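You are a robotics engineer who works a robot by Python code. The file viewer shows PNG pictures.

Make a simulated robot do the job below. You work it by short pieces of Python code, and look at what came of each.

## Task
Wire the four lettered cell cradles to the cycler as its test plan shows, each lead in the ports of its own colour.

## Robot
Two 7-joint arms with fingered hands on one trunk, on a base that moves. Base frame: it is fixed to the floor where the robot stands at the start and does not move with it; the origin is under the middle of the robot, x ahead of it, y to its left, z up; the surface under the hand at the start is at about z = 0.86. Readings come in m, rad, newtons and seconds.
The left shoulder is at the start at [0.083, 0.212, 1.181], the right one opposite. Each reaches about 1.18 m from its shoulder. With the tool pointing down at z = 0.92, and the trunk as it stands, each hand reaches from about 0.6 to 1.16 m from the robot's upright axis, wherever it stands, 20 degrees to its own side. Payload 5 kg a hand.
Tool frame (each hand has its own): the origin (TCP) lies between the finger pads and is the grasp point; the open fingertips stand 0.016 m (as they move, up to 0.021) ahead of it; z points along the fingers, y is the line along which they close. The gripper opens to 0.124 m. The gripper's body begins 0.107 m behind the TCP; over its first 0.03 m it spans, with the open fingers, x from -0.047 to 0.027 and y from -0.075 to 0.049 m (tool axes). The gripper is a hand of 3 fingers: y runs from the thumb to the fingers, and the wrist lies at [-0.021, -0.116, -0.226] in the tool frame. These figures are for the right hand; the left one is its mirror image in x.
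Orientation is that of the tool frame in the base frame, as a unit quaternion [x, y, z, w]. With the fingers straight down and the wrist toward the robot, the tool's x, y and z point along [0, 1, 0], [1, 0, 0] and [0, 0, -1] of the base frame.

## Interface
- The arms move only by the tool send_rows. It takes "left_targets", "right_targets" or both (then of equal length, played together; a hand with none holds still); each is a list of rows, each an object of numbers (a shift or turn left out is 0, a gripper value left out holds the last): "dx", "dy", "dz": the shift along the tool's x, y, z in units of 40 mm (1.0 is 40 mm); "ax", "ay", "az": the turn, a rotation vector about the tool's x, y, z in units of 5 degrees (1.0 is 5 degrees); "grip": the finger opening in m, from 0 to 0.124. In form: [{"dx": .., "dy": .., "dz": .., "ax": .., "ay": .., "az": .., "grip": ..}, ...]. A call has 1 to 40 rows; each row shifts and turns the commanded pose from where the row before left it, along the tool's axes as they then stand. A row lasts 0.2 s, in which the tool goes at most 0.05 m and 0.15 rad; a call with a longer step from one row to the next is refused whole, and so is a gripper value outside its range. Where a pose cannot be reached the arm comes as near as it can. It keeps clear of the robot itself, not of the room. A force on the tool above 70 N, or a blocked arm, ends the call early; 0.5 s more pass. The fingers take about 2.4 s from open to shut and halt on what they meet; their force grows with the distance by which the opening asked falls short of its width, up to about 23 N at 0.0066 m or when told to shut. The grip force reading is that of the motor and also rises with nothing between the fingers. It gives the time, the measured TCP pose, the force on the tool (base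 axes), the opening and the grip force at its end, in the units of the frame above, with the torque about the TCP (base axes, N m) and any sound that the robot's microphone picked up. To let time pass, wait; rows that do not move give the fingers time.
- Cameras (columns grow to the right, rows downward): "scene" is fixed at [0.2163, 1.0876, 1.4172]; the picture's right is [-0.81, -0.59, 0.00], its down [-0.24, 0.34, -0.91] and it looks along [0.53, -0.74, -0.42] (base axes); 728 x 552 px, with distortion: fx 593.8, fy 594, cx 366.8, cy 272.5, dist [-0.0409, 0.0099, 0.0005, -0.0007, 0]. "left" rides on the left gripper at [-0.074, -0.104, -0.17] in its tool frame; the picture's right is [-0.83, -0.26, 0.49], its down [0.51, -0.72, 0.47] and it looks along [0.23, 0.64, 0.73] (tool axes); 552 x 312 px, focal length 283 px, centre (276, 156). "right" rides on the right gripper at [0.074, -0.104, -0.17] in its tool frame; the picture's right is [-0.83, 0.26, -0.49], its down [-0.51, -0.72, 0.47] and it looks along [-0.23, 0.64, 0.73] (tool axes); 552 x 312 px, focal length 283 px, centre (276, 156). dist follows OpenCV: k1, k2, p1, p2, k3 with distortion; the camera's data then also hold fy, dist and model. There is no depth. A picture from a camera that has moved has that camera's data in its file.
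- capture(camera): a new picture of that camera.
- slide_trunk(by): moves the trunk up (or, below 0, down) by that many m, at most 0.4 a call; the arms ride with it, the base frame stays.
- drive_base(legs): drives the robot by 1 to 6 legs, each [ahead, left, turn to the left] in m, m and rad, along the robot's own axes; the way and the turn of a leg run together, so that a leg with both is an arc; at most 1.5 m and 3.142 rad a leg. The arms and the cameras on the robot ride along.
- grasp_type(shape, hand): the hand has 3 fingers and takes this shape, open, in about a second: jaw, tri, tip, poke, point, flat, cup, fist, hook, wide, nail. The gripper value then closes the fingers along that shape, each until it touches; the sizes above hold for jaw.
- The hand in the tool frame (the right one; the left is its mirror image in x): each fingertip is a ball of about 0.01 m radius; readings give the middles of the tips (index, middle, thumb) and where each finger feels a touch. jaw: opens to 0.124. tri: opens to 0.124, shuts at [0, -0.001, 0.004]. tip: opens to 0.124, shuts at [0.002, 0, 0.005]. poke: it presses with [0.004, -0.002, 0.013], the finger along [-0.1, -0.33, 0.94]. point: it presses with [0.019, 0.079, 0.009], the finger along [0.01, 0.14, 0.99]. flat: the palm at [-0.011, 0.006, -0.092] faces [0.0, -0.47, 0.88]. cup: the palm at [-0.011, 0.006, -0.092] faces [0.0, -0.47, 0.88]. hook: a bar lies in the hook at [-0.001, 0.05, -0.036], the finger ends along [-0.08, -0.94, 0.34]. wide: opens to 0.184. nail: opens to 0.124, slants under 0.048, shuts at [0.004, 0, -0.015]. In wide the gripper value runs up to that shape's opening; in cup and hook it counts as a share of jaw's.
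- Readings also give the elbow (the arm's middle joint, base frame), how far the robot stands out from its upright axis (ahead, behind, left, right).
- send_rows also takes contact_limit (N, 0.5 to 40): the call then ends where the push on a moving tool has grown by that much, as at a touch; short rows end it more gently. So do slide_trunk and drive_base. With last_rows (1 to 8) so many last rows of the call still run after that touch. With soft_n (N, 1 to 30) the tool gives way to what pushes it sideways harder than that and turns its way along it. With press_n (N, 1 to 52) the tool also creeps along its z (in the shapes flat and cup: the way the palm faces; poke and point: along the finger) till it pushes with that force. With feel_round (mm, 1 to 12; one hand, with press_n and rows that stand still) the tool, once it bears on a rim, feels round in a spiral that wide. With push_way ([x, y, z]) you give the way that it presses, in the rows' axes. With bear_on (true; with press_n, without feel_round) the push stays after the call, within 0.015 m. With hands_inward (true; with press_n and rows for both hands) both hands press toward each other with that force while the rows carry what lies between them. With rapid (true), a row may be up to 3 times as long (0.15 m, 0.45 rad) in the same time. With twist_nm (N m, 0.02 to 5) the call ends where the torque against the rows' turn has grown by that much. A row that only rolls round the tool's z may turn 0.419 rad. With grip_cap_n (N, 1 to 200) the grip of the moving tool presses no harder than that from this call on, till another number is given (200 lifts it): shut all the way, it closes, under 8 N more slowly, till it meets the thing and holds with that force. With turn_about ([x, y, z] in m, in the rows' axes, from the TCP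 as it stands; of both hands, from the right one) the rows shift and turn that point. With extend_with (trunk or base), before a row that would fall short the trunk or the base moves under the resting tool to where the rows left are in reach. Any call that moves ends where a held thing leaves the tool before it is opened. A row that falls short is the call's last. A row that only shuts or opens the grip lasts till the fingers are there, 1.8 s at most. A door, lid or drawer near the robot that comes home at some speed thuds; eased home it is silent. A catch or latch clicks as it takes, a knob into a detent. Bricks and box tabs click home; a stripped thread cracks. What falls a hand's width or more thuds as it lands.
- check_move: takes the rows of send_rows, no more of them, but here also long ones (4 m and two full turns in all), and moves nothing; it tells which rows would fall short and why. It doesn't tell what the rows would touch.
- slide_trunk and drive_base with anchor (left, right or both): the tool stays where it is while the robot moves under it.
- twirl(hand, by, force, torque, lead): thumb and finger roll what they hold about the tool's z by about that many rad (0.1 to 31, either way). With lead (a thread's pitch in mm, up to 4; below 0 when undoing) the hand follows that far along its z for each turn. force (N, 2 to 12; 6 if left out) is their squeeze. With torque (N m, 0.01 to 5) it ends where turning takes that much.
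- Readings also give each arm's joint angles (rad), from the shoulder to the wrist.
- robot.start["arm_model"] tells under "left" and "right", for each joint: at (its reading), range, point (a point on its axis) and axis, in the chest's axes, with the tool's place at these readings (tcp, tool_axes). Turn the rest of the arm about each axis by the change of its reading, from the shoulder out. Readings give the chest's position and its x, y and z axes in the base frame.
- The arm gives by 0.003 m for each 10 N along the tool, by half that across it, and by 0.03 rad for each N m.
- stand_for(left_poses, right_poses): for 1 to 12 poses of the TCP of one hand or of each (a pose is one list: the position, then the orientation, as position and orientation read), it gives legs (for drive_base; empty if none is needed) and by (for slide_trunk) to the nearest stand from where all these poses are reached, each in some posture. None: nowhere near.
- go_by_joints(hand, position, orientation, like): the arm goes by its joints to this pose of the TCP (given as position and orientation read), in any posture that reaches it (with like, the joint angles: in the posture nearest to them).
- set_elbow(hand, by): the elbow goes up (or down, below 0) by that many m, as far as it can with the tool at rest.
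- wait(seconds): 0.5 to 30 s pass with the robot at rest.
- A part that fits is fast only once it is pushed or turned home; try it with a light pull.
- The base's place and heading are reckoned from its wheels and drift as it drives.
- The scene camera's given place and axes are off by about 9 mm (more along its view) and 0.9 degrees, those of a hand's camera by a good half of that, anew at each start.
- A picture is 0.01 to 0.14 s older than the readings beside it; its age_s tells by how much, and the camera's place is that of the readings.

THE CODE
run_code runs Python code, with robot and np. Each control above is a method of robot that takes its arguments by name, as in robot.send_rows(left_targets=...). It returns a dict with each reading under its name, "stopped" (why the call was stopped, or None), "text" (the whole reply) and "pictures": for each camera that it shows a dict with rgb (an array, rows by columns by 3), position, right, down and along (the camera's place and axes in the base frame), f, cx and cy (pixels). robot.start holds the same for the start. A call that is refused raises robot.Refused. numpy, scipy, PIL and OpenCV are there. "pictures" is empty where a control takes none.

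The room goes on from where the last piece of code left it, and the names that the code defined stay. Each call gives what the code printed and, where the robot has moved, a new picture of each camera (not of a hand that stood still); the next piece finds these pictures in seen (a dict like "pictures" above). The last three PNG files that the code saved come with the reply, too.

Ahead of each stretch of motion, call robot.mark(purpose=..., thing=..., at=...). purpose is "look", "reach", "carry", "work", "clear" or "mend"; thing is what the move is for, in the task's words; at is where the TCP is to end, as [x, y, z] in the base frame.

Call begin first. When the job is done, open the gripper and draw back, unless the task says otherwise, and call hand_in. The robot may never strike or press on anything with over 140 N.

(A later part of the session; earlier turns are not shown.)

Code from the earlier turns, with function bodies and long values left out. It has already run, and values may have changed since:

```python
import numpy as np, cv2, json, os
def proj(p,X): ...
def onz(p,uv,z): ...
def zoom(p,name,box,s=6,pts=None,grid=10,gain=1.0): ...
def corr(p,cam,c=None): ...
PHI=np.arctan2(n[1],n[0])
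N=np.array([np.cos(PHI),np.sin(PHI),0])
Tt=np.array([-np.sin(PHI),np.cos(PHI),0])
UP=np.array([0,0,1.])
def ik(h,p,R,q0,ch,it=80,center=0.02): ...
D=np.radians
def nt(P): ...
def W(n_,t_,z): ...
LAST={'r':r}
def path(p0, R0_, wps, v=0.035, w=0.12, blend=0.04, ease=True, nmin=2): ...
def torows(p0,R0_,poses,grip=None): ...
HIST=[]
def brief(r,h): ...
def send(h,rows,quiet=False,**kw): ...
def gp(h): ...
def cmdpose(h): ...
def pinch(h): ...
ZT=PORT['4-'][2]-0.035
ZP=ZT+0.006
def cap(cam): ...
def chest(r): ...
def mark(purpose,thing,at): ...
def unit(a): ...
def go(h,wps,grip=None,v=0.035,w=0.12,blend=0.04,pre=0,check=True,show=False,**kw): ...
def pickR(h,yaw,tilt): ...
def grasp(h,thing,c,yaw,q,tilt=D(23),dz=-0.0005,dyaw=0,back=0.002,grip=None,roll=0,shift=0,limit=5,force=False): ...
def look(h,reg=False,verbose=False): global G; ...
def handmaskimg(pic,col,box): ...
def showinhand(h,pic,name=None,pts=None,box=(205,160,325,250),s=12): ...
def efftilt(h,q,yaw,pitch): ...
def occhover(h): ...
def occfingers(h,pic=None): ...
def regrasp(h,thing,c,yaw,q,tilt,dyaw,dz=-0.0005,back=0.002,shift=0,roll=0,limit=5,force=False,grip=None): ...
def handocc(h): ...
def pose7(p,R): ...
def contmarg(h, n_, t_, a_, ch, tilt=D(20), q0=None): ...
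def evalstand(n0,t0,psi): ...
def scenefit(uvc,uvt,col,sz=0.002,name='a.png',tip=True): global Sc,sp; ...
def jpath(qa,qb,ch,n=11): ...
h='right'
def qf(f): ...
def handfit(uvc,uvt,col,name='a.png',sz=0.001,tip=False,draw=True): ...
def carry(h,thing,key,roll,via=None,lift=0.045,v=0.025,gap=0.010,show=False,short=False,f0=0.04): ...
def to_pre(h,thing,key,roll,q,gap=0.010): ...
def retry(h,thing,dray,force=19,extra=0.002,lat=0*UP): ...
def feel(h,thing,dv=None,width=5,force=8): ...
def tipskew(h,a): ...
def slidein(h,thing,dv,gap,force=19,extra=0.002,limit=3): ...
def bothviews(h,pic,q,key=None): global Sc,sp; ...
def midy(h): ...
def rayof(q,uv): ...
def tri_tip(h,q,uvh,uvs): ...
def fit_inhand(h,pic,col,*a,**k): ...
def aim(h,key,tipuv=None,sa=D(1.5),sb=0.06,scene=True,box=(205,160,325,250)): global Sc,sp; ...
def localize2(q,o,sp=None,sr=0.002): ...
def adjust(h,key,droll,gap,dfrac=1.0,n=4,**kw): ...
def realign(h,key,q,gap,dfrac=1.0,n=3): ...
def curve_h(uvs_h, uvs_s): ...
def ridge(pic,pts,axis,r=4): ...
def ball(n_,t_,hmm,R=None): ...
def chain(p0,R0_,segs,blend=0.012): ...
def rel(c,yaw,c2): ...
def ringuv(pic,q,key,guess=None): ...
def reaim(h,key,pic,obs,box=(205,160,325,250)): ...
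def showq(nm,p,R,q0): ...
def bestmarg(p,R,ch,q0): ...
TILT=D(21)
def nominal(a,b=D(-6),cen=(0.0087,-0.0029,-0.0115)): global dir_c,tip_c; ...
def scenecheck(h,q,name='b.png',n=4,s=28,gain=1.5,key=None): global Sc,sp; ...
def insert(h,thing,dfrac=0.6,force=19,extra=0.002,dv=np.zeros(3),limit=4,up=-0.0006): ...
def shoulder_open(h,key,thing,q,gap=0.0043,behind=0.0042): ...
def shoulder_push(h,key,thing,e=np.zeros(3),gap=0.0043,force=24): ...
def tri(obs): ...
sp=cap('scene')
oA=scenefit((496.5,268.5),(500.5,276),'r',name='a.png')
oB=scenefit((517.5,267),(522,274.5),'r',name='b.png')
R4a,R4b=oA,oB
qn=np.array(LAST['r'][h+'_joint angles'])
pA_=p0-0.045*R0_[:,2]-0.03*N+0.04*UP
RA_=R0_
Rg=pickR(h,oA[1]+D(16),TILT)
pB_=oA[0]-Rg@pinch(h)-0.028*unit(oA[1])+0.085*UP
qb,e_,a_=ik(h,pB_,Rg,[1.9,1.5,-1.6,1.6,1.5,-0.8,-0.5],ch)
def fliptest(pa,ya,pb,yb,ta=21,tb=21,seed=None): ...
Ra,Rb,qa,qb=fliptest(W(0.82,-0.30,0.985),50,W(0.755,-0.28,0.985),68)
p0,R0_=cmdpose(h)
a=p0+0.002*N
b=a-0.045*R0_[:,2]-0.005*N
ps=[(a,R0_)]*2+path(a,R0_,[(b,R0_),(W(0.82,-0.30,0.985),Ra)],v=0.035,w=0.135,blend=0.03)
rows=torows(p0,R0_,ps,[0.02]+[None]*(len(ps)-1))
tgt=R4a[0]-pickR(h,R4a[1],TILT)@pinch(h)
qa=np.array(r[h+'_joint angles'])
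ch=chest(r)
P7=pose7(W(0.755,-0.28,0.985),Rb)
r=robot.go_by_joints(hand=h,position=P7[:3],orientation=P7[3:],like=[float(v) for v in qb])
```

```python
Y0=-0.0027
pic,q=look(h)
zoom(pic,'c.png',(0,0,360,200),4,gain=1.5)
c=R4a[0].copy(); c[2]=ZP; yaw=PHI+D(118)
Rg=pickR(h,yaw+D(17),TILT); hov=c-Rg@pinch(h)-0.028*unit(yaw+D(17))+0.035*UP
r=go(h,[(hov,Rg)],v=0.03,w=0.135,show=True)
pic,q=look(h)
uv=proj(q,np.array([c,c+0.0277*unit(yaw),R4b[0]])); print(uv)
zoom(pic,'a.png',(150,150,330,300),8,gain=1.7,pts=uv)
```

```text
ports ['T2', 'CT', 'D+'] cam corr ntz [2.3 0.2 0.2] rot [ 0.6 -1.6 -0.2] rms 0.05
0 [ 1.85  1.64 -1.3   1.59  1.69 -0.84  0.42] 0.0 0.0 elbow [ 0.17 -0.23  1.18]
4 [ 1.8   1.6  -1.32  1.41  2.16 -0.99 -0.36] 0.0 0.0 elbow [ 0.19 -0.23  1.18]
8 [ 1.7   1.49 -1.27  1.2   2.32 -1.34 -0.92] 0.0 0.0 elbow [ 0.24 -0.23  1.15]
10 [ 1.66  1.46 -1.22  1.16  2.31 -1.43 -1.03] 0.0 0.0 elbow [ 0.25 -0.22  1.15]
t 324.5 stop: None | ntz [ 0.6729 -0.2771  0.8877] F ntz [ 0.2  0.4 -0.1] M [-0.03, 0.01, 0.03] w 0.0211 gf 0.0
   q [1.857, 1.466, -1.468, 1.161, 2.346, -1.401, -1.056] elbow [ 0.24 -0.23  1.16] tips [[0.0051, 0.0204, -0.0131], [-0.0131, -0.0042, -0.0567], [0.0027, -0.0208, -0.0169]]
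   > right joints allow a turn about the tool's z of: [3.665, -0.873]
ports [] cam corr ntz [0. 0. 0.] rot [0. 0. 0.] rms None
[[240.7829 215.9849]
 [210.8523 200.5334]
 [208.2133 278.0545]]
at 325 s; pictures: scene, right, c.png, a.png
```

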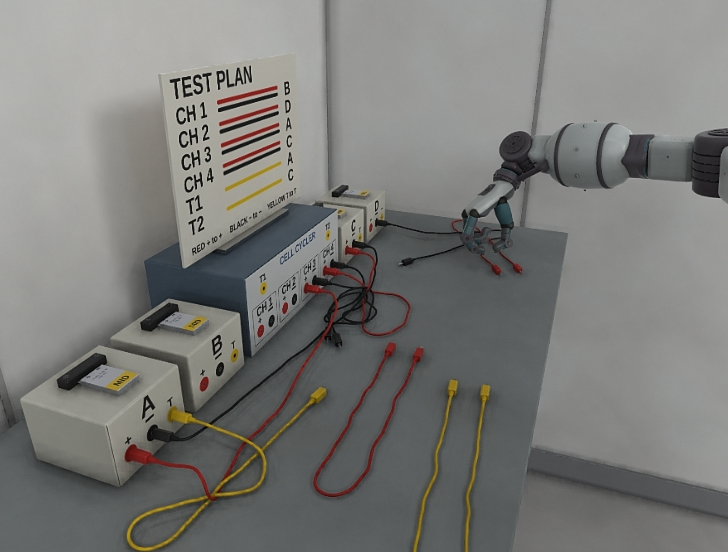

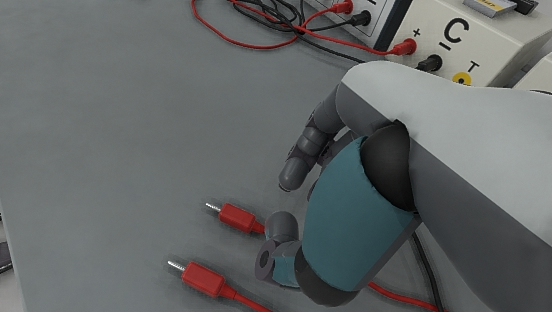

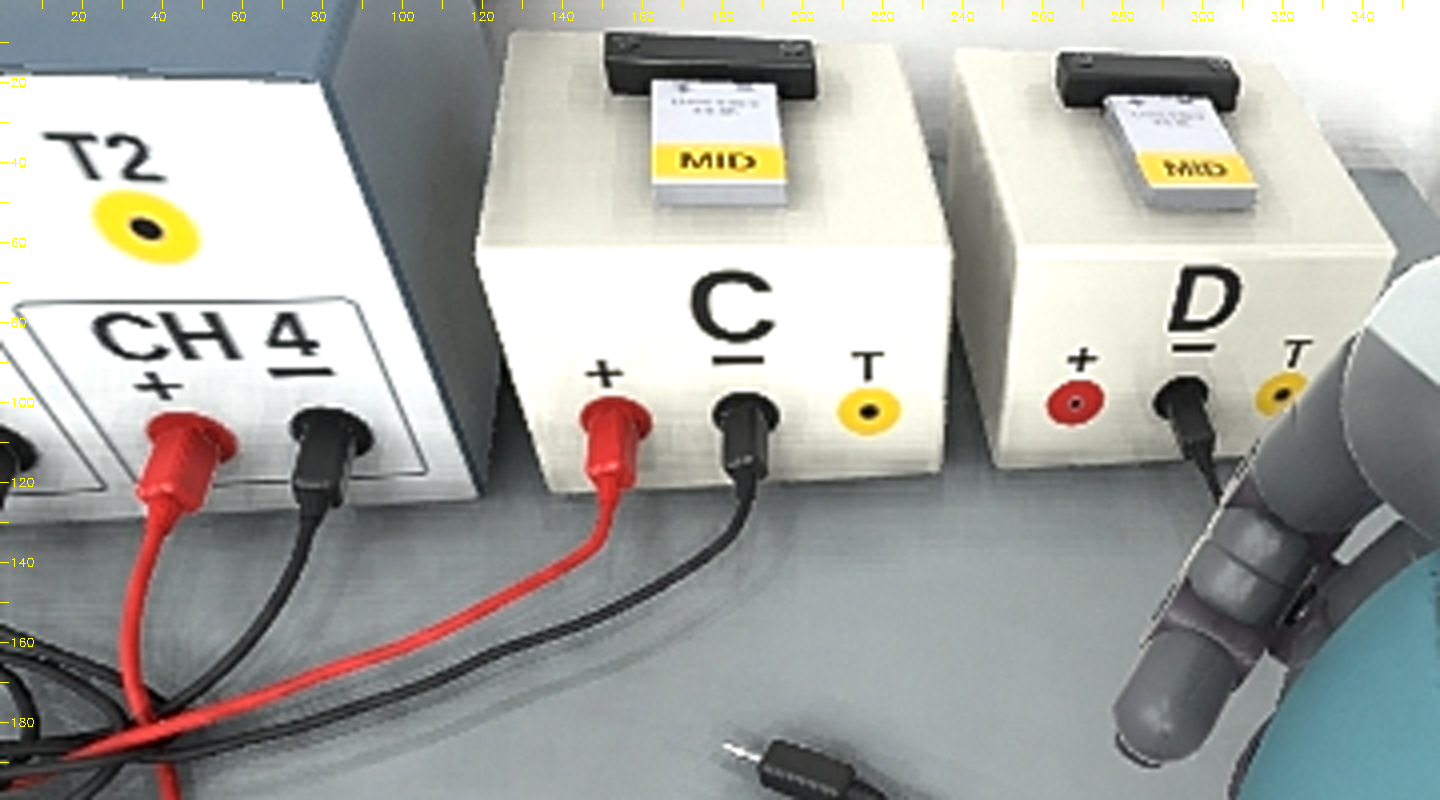

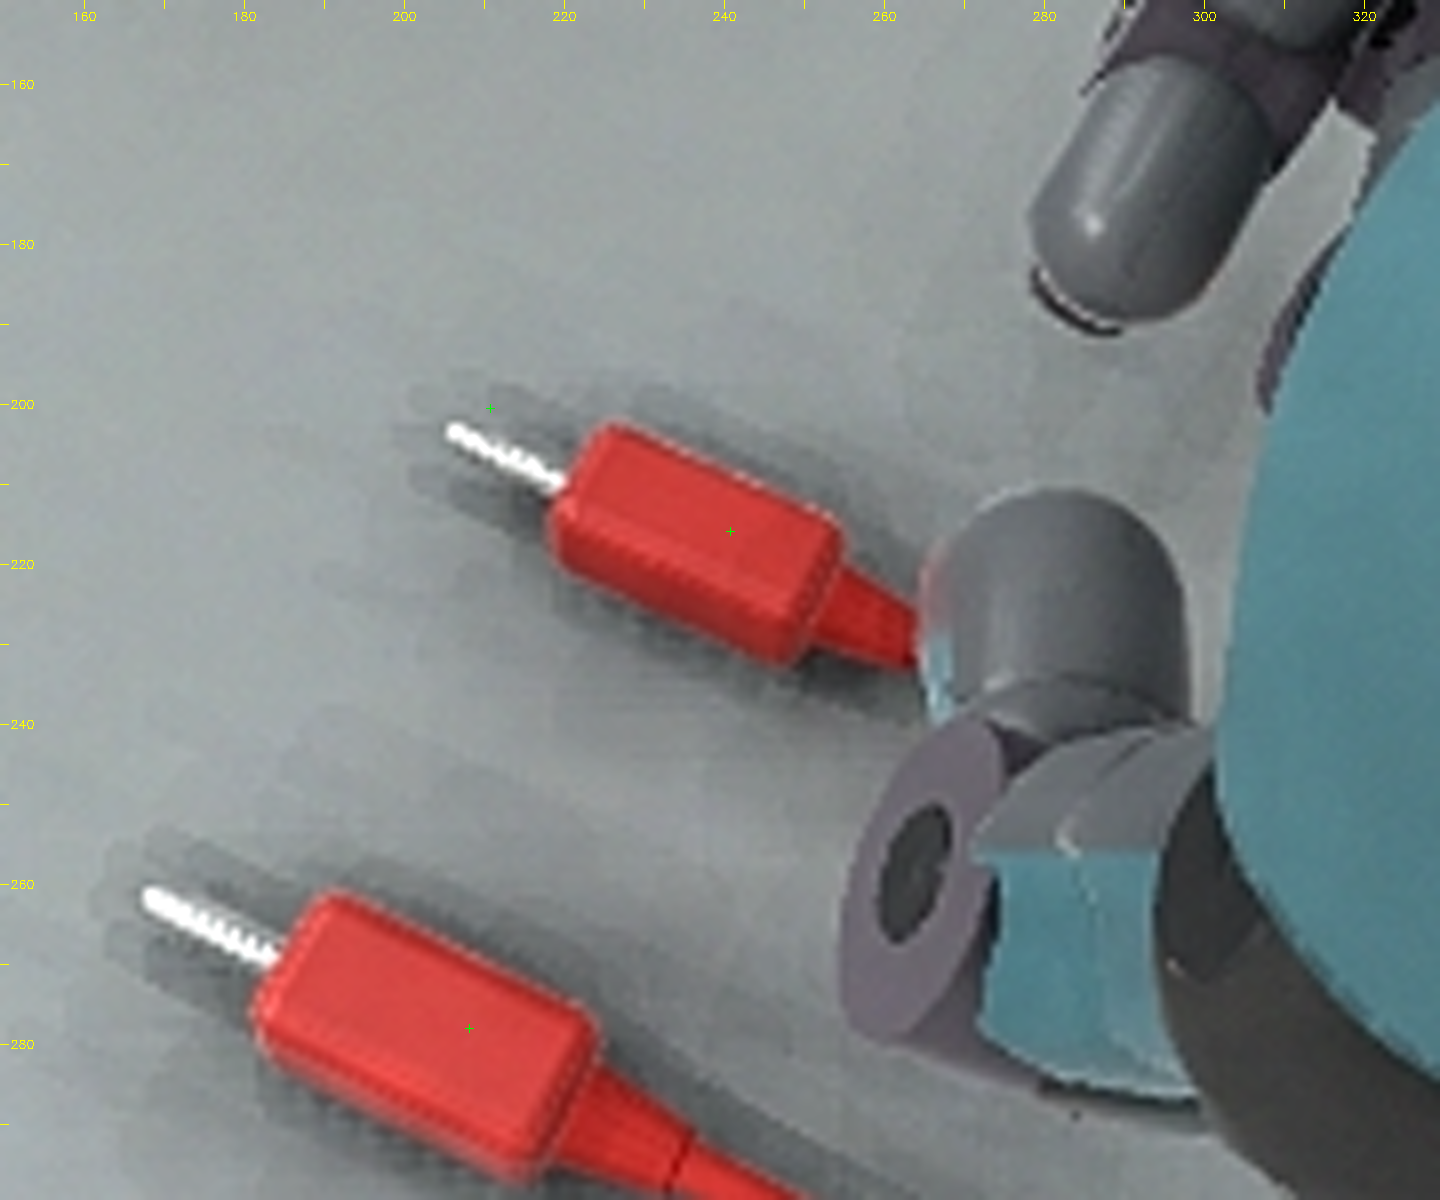

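```python
oA=handfit((236,217.5),(205,203),'r',sz=0.0007,name='c.png')
oB=handfit((202.5,279),(167,261),'r',sz=0.0007,draw=False); R4b=oB
tp=onz(q,(205,203),ZP); fr=onz(q,(220.5,210.3),ZP); print('pin heading',np.degrees(np.arctan2((tp-fr)@Tt,(tp-fr)@N)))
c=oA[0].copy(); c[2]=ZT+0.0066; yaw=oA[1]
print(rel(c,yaw,oB[0]))
thing='red lead plug for cradle D +'
ok=grasp(h,thing,c,yaw,q,TILT,back=0.004,dz=-0.0004,dyaw=D(17),shift=0.0015,roll=D(3))
pic,q=look(h)
if ok:
    a0=efftilt(h,q,yaw+D(15),D(-1)); print('eff tilt',np.degrees(a0),'skew',np.degrees(tipskew(h,a0)))
    fit_inhand(h,pic,'r',a0,sa=D(1.5),b0=D(-3),sb=0.08)
    bothviews(h,pic,q)
else:
    zoom(pic,'a.png',(180,140,360,280),8,gain=1.7)
print(LAST['r'][h+'_joint angles'])
```

```text
plug ntz [ 0.6467 -0.2562  0.8686] h mm 7.4 yaw/pitch/roll [119.2  -4.    1.4] tip h 5.4 cost 2.6
plug ntz [ 0.6039 -0.2821  0.868 ] h mm 6.7 yaw/pitch/roll [119.4  -4.5   2.8] tip h 4.5 cost 5.0
pin heading 120.30409812947961
along -2 left 50
descent: stopped err mm [-1.2 -0.3  3.7] F [ 0.6 -1.   1.4] touch [None, None, [0.0018, -0.0464, -0.0134]] elbow [ 0.23 -0.23  1.16]
too high, not closing
ports ['CT'] cam corr ntz [0. 1. 0.] rot [ 0.2 -0.2  0.4] rms 0.02
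[1.806, 1.489, -1.478, 1.237, 2.318, -1.368, -1.042]
at 327 s; pictures: scene, right, c.png, a.png
```

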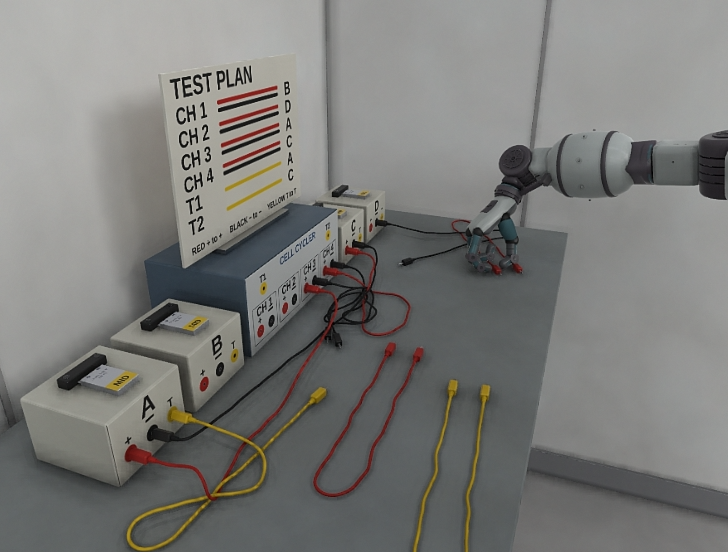

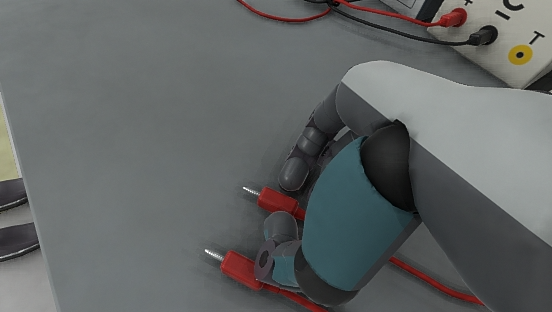

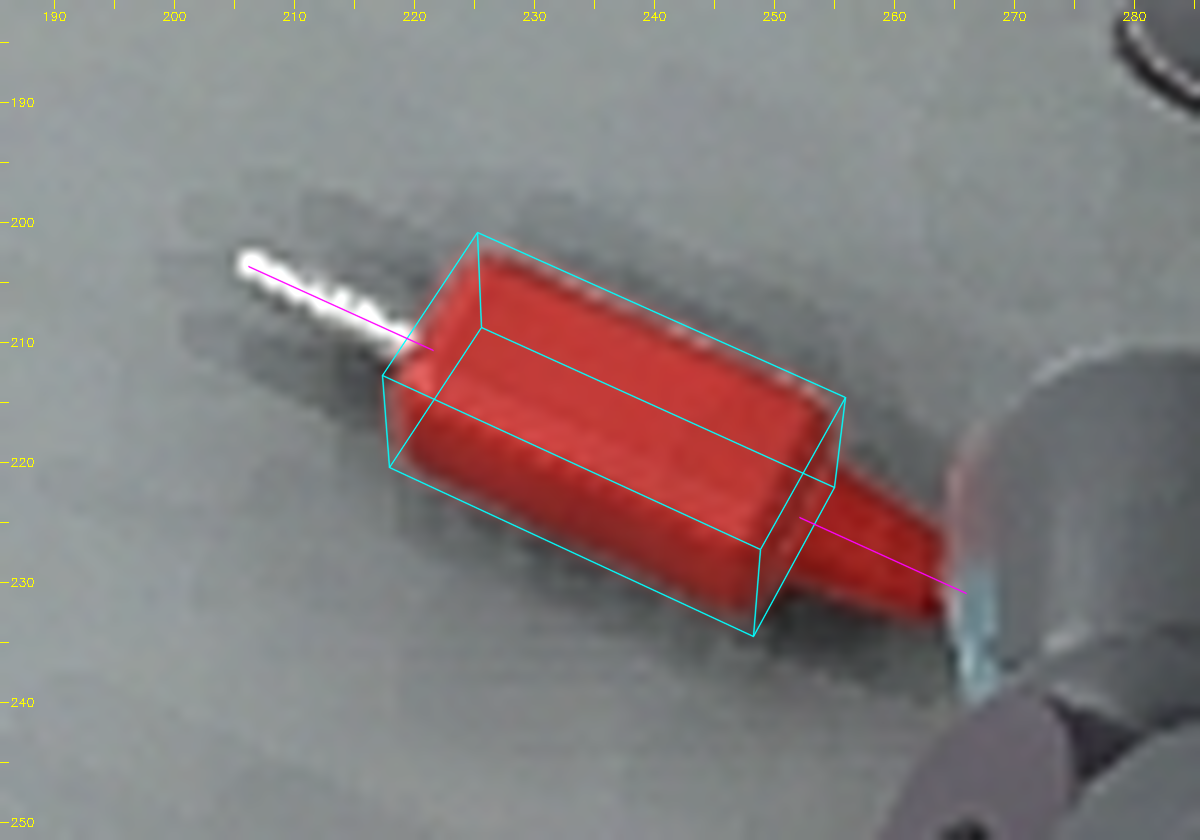

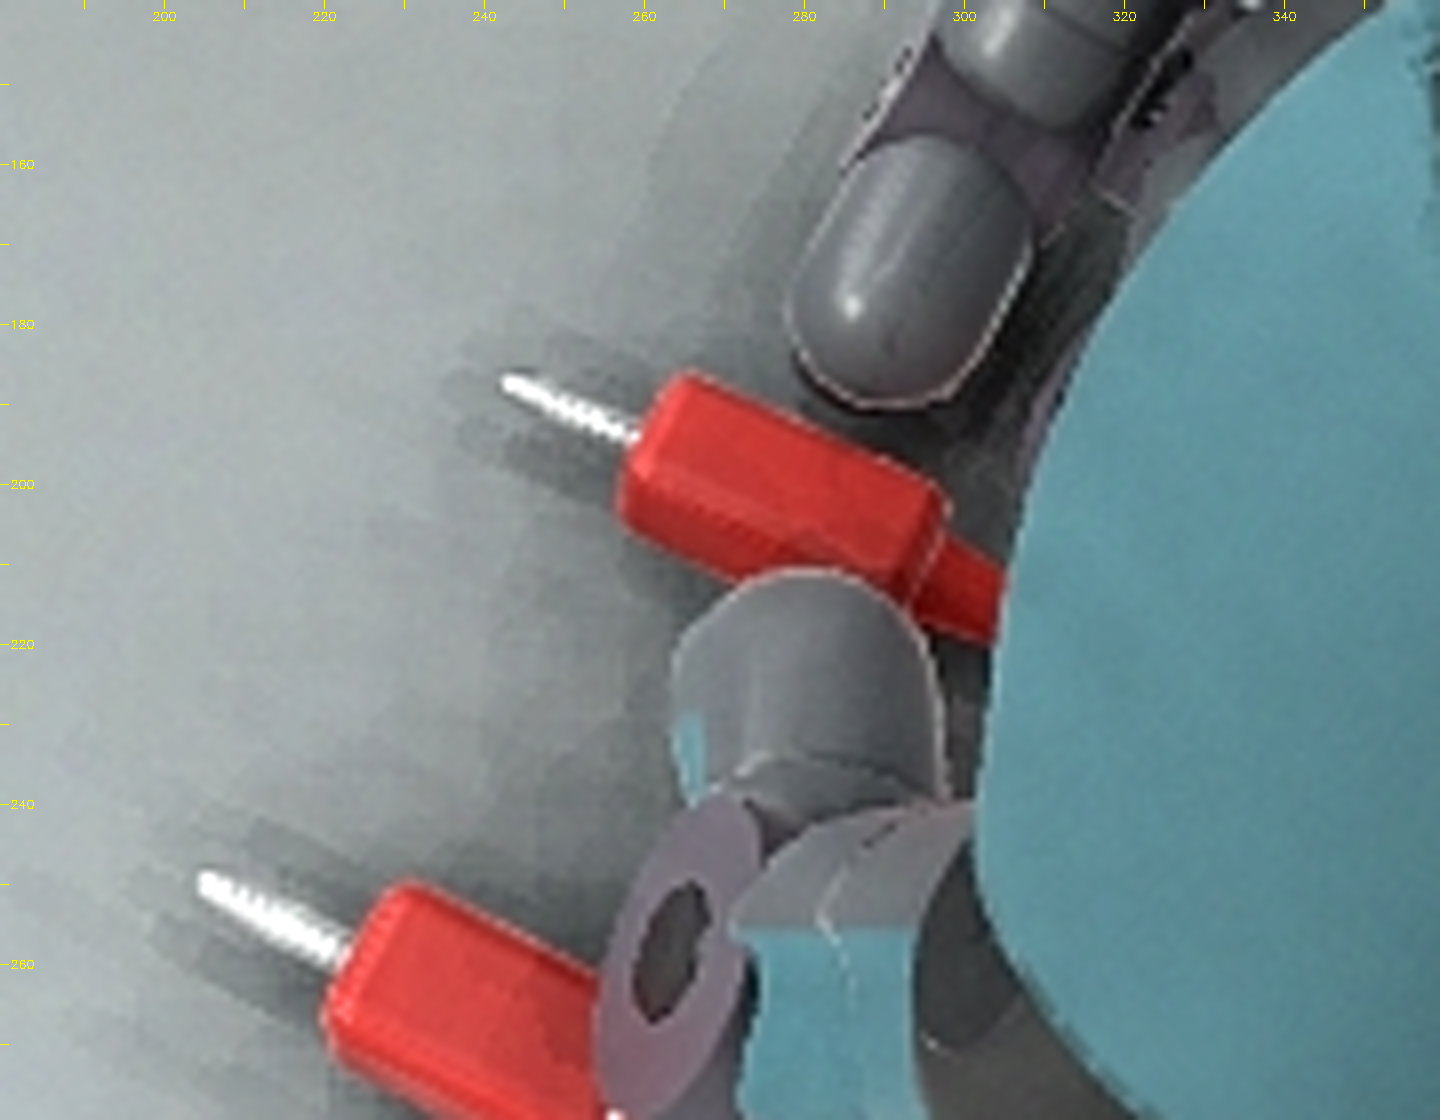

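```python
oA=handfit((277.5,202),(242,186.5),'r',sz=0.0005,draw=False)
c=oA[0].copy(); c[2]=ZT+0.0066; yaw=oA[1]
ok=regrasp(h,thing,c,yaw,q,TILT,D(24),dz=-0.0003,back=0.004,shift=0.0012,roll=D(3))
pic,q=look(h)
if ok:
    a0=efftilt(h,q,yaw+D(21),D(-1)); print('eff tilt',np.degrees(a0),'skew',np.degrees(tipskew(h,a0)))
    fit_inhand(h,pic,'r',a0,sa=D(1.5),b0=D(-2),sb=0.08)
    bothviews(h,pic,q)
else:
    zoom(pic,'a.png',(180,140,360,280),8,gain=1.7)
```

```text
plug ntz [ 0.6471 -0.2542  0.868 ] h mm 6.7 yaw/pitch/roll [122.8   0.8   4.5] tip h 7.1 cost 3.8
descent: None err mm [1.6 0.  0.2] F [0.9 0.1 3. ] touch [[-0.0022, 0.0232, -0.0065], None, None]
closed: w 0.0093 gf 8.6 F [0.5 0.2 1.6] touch [[0.0049, 0.0084, -0.0136], None, [0.0019, -0.0069, -0.0174]] tips [[0.0059, 0.0128, -0.0149], [-0.0125, -0.0052, -0.0677], [0.0009, -0.0164, -0.0173]]
ports [] cam corr ntz [0. 0. 0.] rot [0. 0. 0.] rms None
eff tilt 23.09556215029036 skew -10.744136861606158
in hand: centre [  8.3  -2.7 -14. ] tip [33.8 -2.  -3.2] tilt/skew/roll [22.9  1.5 -1.6] tip px [242.3 189.1] cost 2.2
plug world: centre h 9.1 dir [-0.748  0.664 -0.018]
at 330 s; pictures: scene, right, a.png, b.png
```

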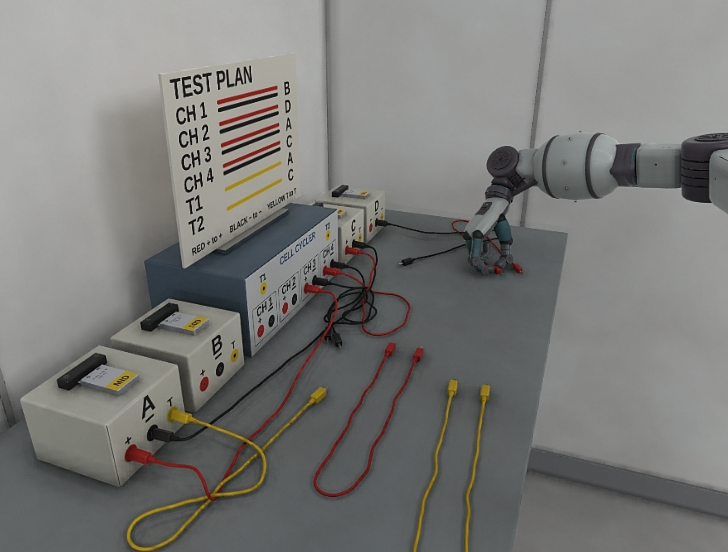

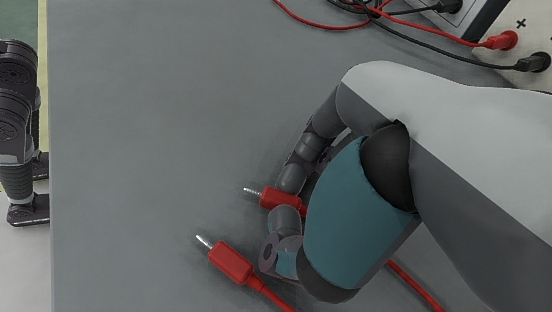

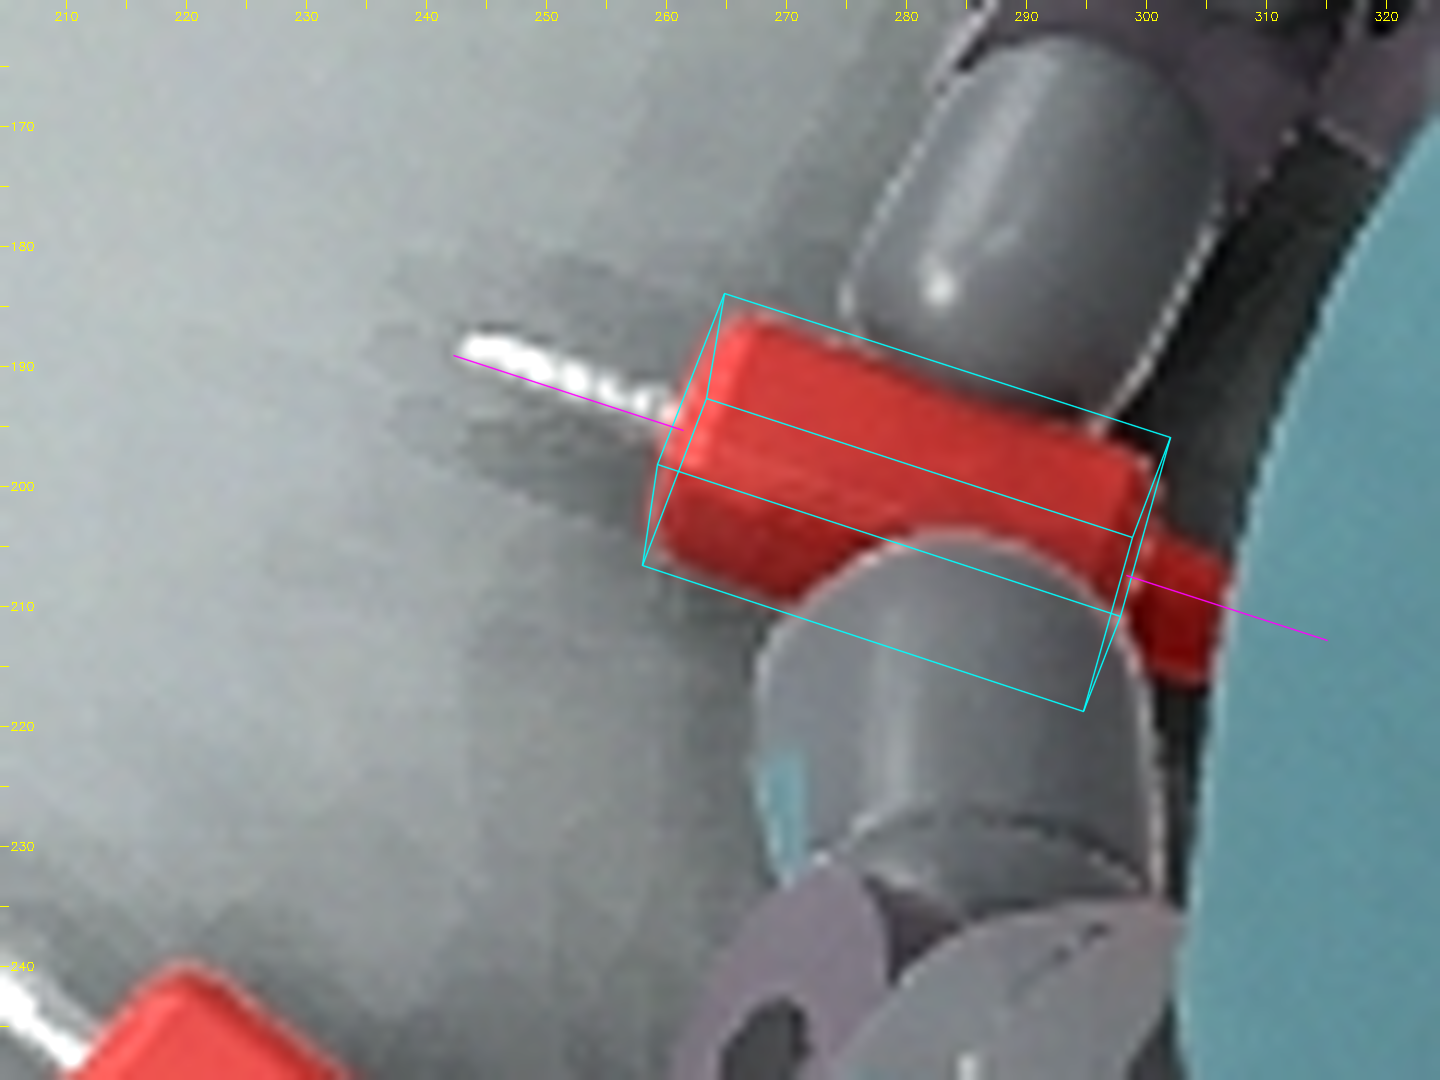

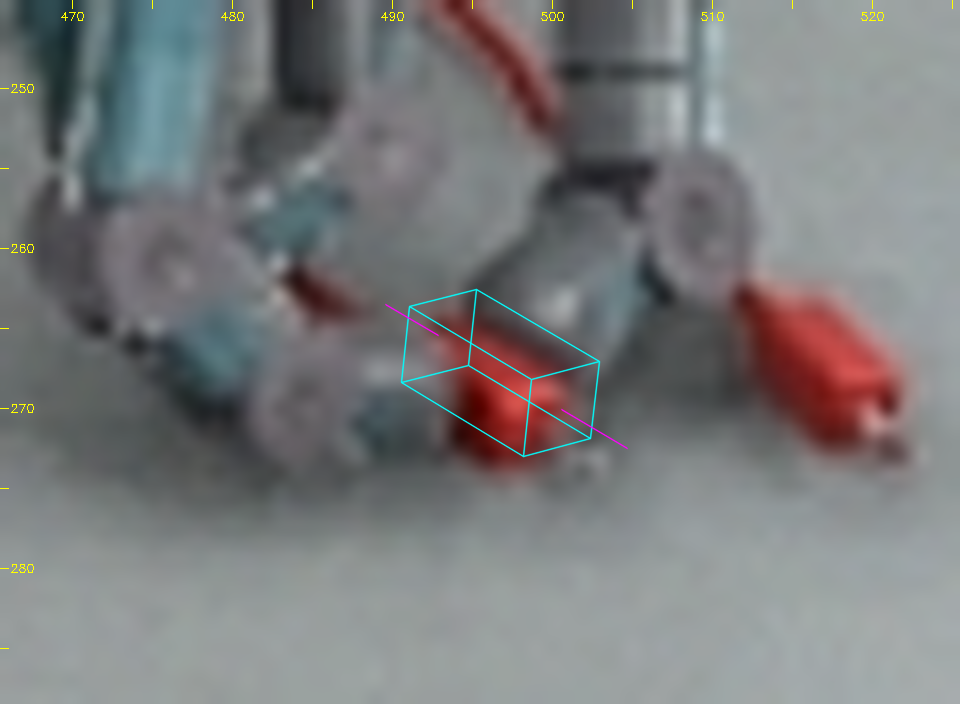

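```python
nominal(a0,D(-3),(0.0083,-0.0027,-0.0125))
r=carry(h,thing,'D+',D(-20),via=[(W(0.76,-0.25,0.925),0.45),(W(0.84,-0.305,0.93),0.8)],lift=0.035,v=0.028,gap=0.012,short=True,f0=0.05)
pic,q=look(h)
fit_inhand(h,pic,'r',a0,sa=D(1.5),b0=D(-3),sb=0.08)
showinhand(h,pic,'a.png'); scenecheck(h,q)
```

```text
t 334.5 stop: None | ntz [ 0.9001 -0.3395  0.9094] F ntz [ 0.3  0.2 -0.9] M [-0.03, -0.04, 0.02] w 0.0064 gf 10.1
   q [1.787, 1.22, -1.391, 1.48, 0.38, -1.372, 2.084] elbow [ 0.35 -0.2   1.12] tips [[0.0062, 0.0139, -0.0142], [-0.0121, -0.0031, -0.0711], [0.0035, -0.0151, -0.0164]]
   > right_touch: [[0.0054, 0.0058, -0.0118], -, [0.0018, -0.0066, -0.0134]]
   > right joints allow a turn about the tool's z of: [1.571, -1.396]
ports ['D+', 'DT'] cam corr ntz [ 0.7 -0.6  0.1] rot [-1.2 -0.3 -0.2] rms 0.13
in hand: centre [  8.1  -2.7 -12.1] tip [33.5 -1.4 -1.3] tilt/skew/roll [23.   2.5 -5.3] tip px [241.8 189.7] cost 3.0
px per mm: up [ 0.01 -0.38] left [-0.12  0.13]
at 335 s; pictures: scene, right, a.png, b.png
```

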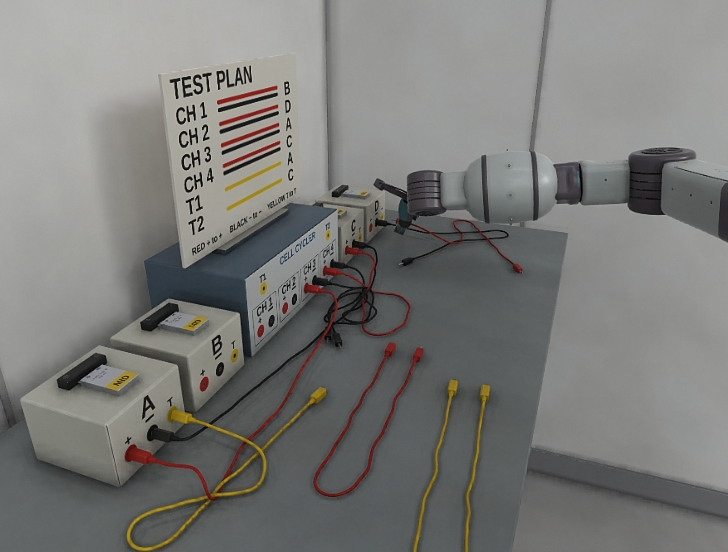

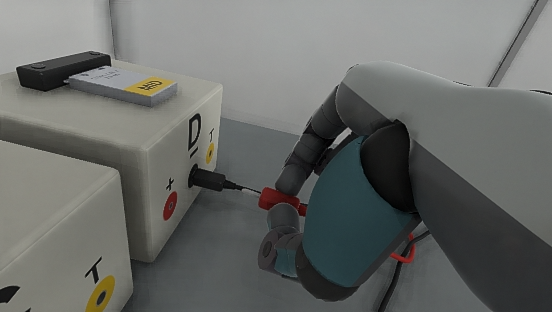

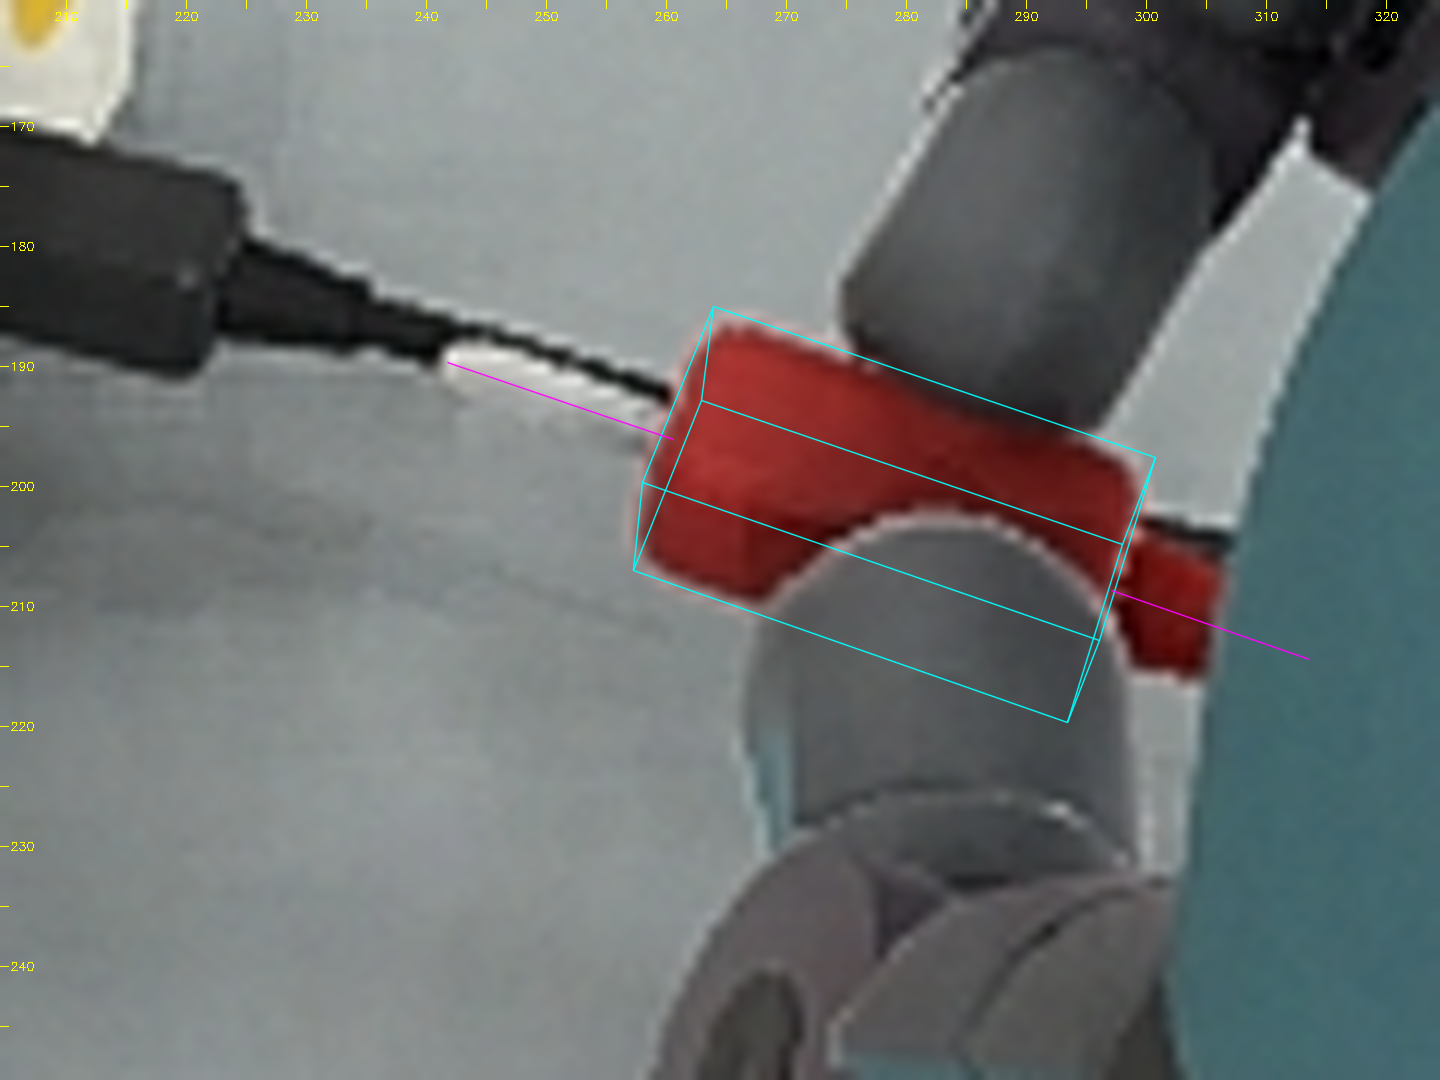

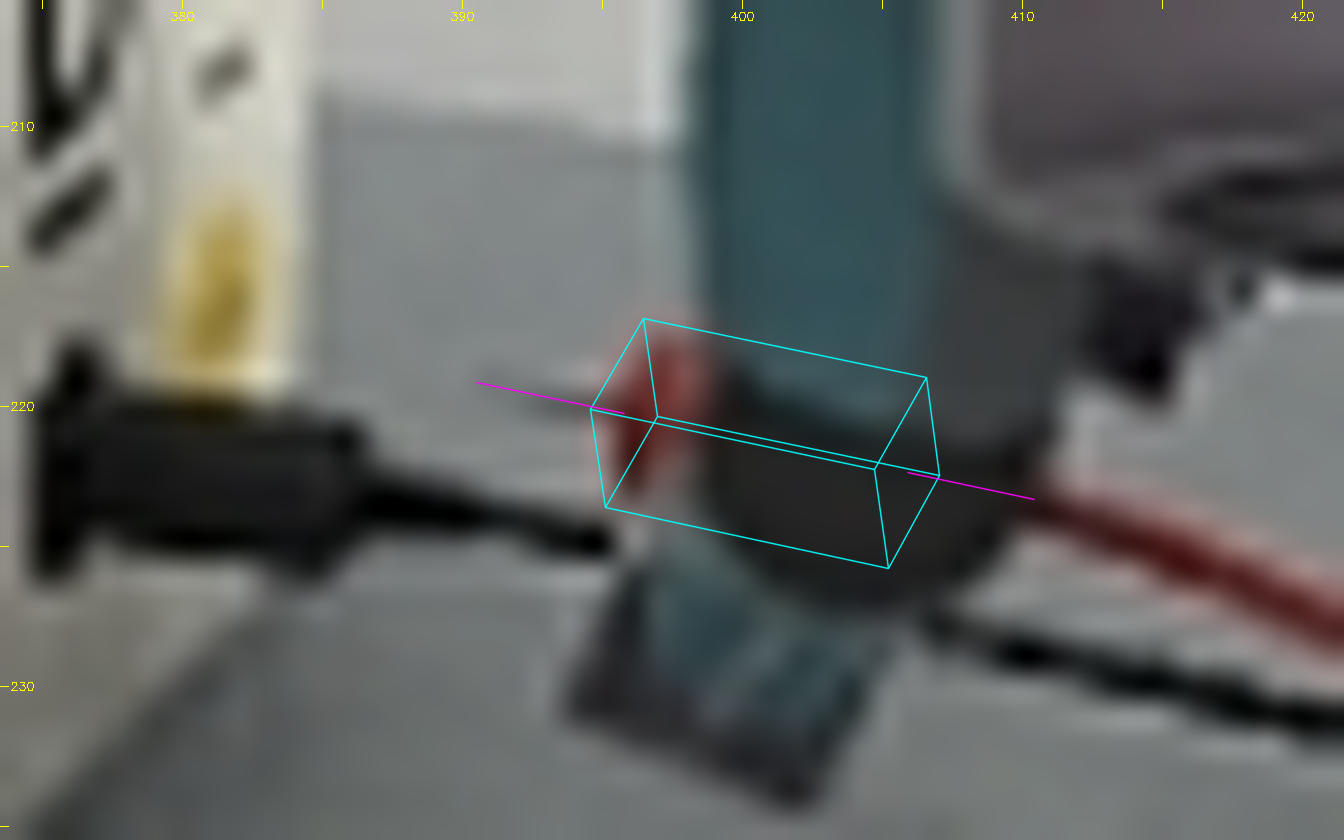

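```python
r=to_pre(h,thing,'D+',D(-20),q,gap=0.009)
pic,q,e=aim(h,'D+',scene=False)
scenecheck(h,q,key='D+')
```

```text
t 336.2 stop: None | ntz [ 0.9396 -0.3393  0.8817] F ntz [-0.7 -0.7 -0.3] M [-0.01, -0.03, -0.02] w 0.0067 gf 10.2
   q [1.801, 1.148, -1.428, 1.358, 0.393, -1.253, 2.005] elbow [ 0.38 -0.19  1.11] tips [[0.0062, 0.0139, -0.0142], [-0.0125, -0.0034, -0.0719], [0.0038, -0.0151, -0.0154]]
   > right_touch: [[0.0048, 0.006, -0.0145], -, [0.0031, -0.0067, -0.0164]]
   > right joints allow a turn about the tool's z of: [2.094, -1.222]
ports ['CT', 'D+', 'DT'] cam corr ntz [ 0.1 -0.2  0.1] rot [-0.8 -0.1  0.3] rms 0.11
in hand: centre [  8.2  -2.7 -11.6] tip [33.6 -0.9 -0.9] tilt/skew/roll [22.9  3.8 -2.1] tip px [241.8 189.2] cost 1.2
port-tip mm [10.5 -0.3  1. ] dir [ 1.    -0.021  0.006] finger skew -5.3
px per mm: up [ 0.01 -0.38] left [-0.13  0.13]
at 336 s; pictures: scene, right, a.png, b.png
```

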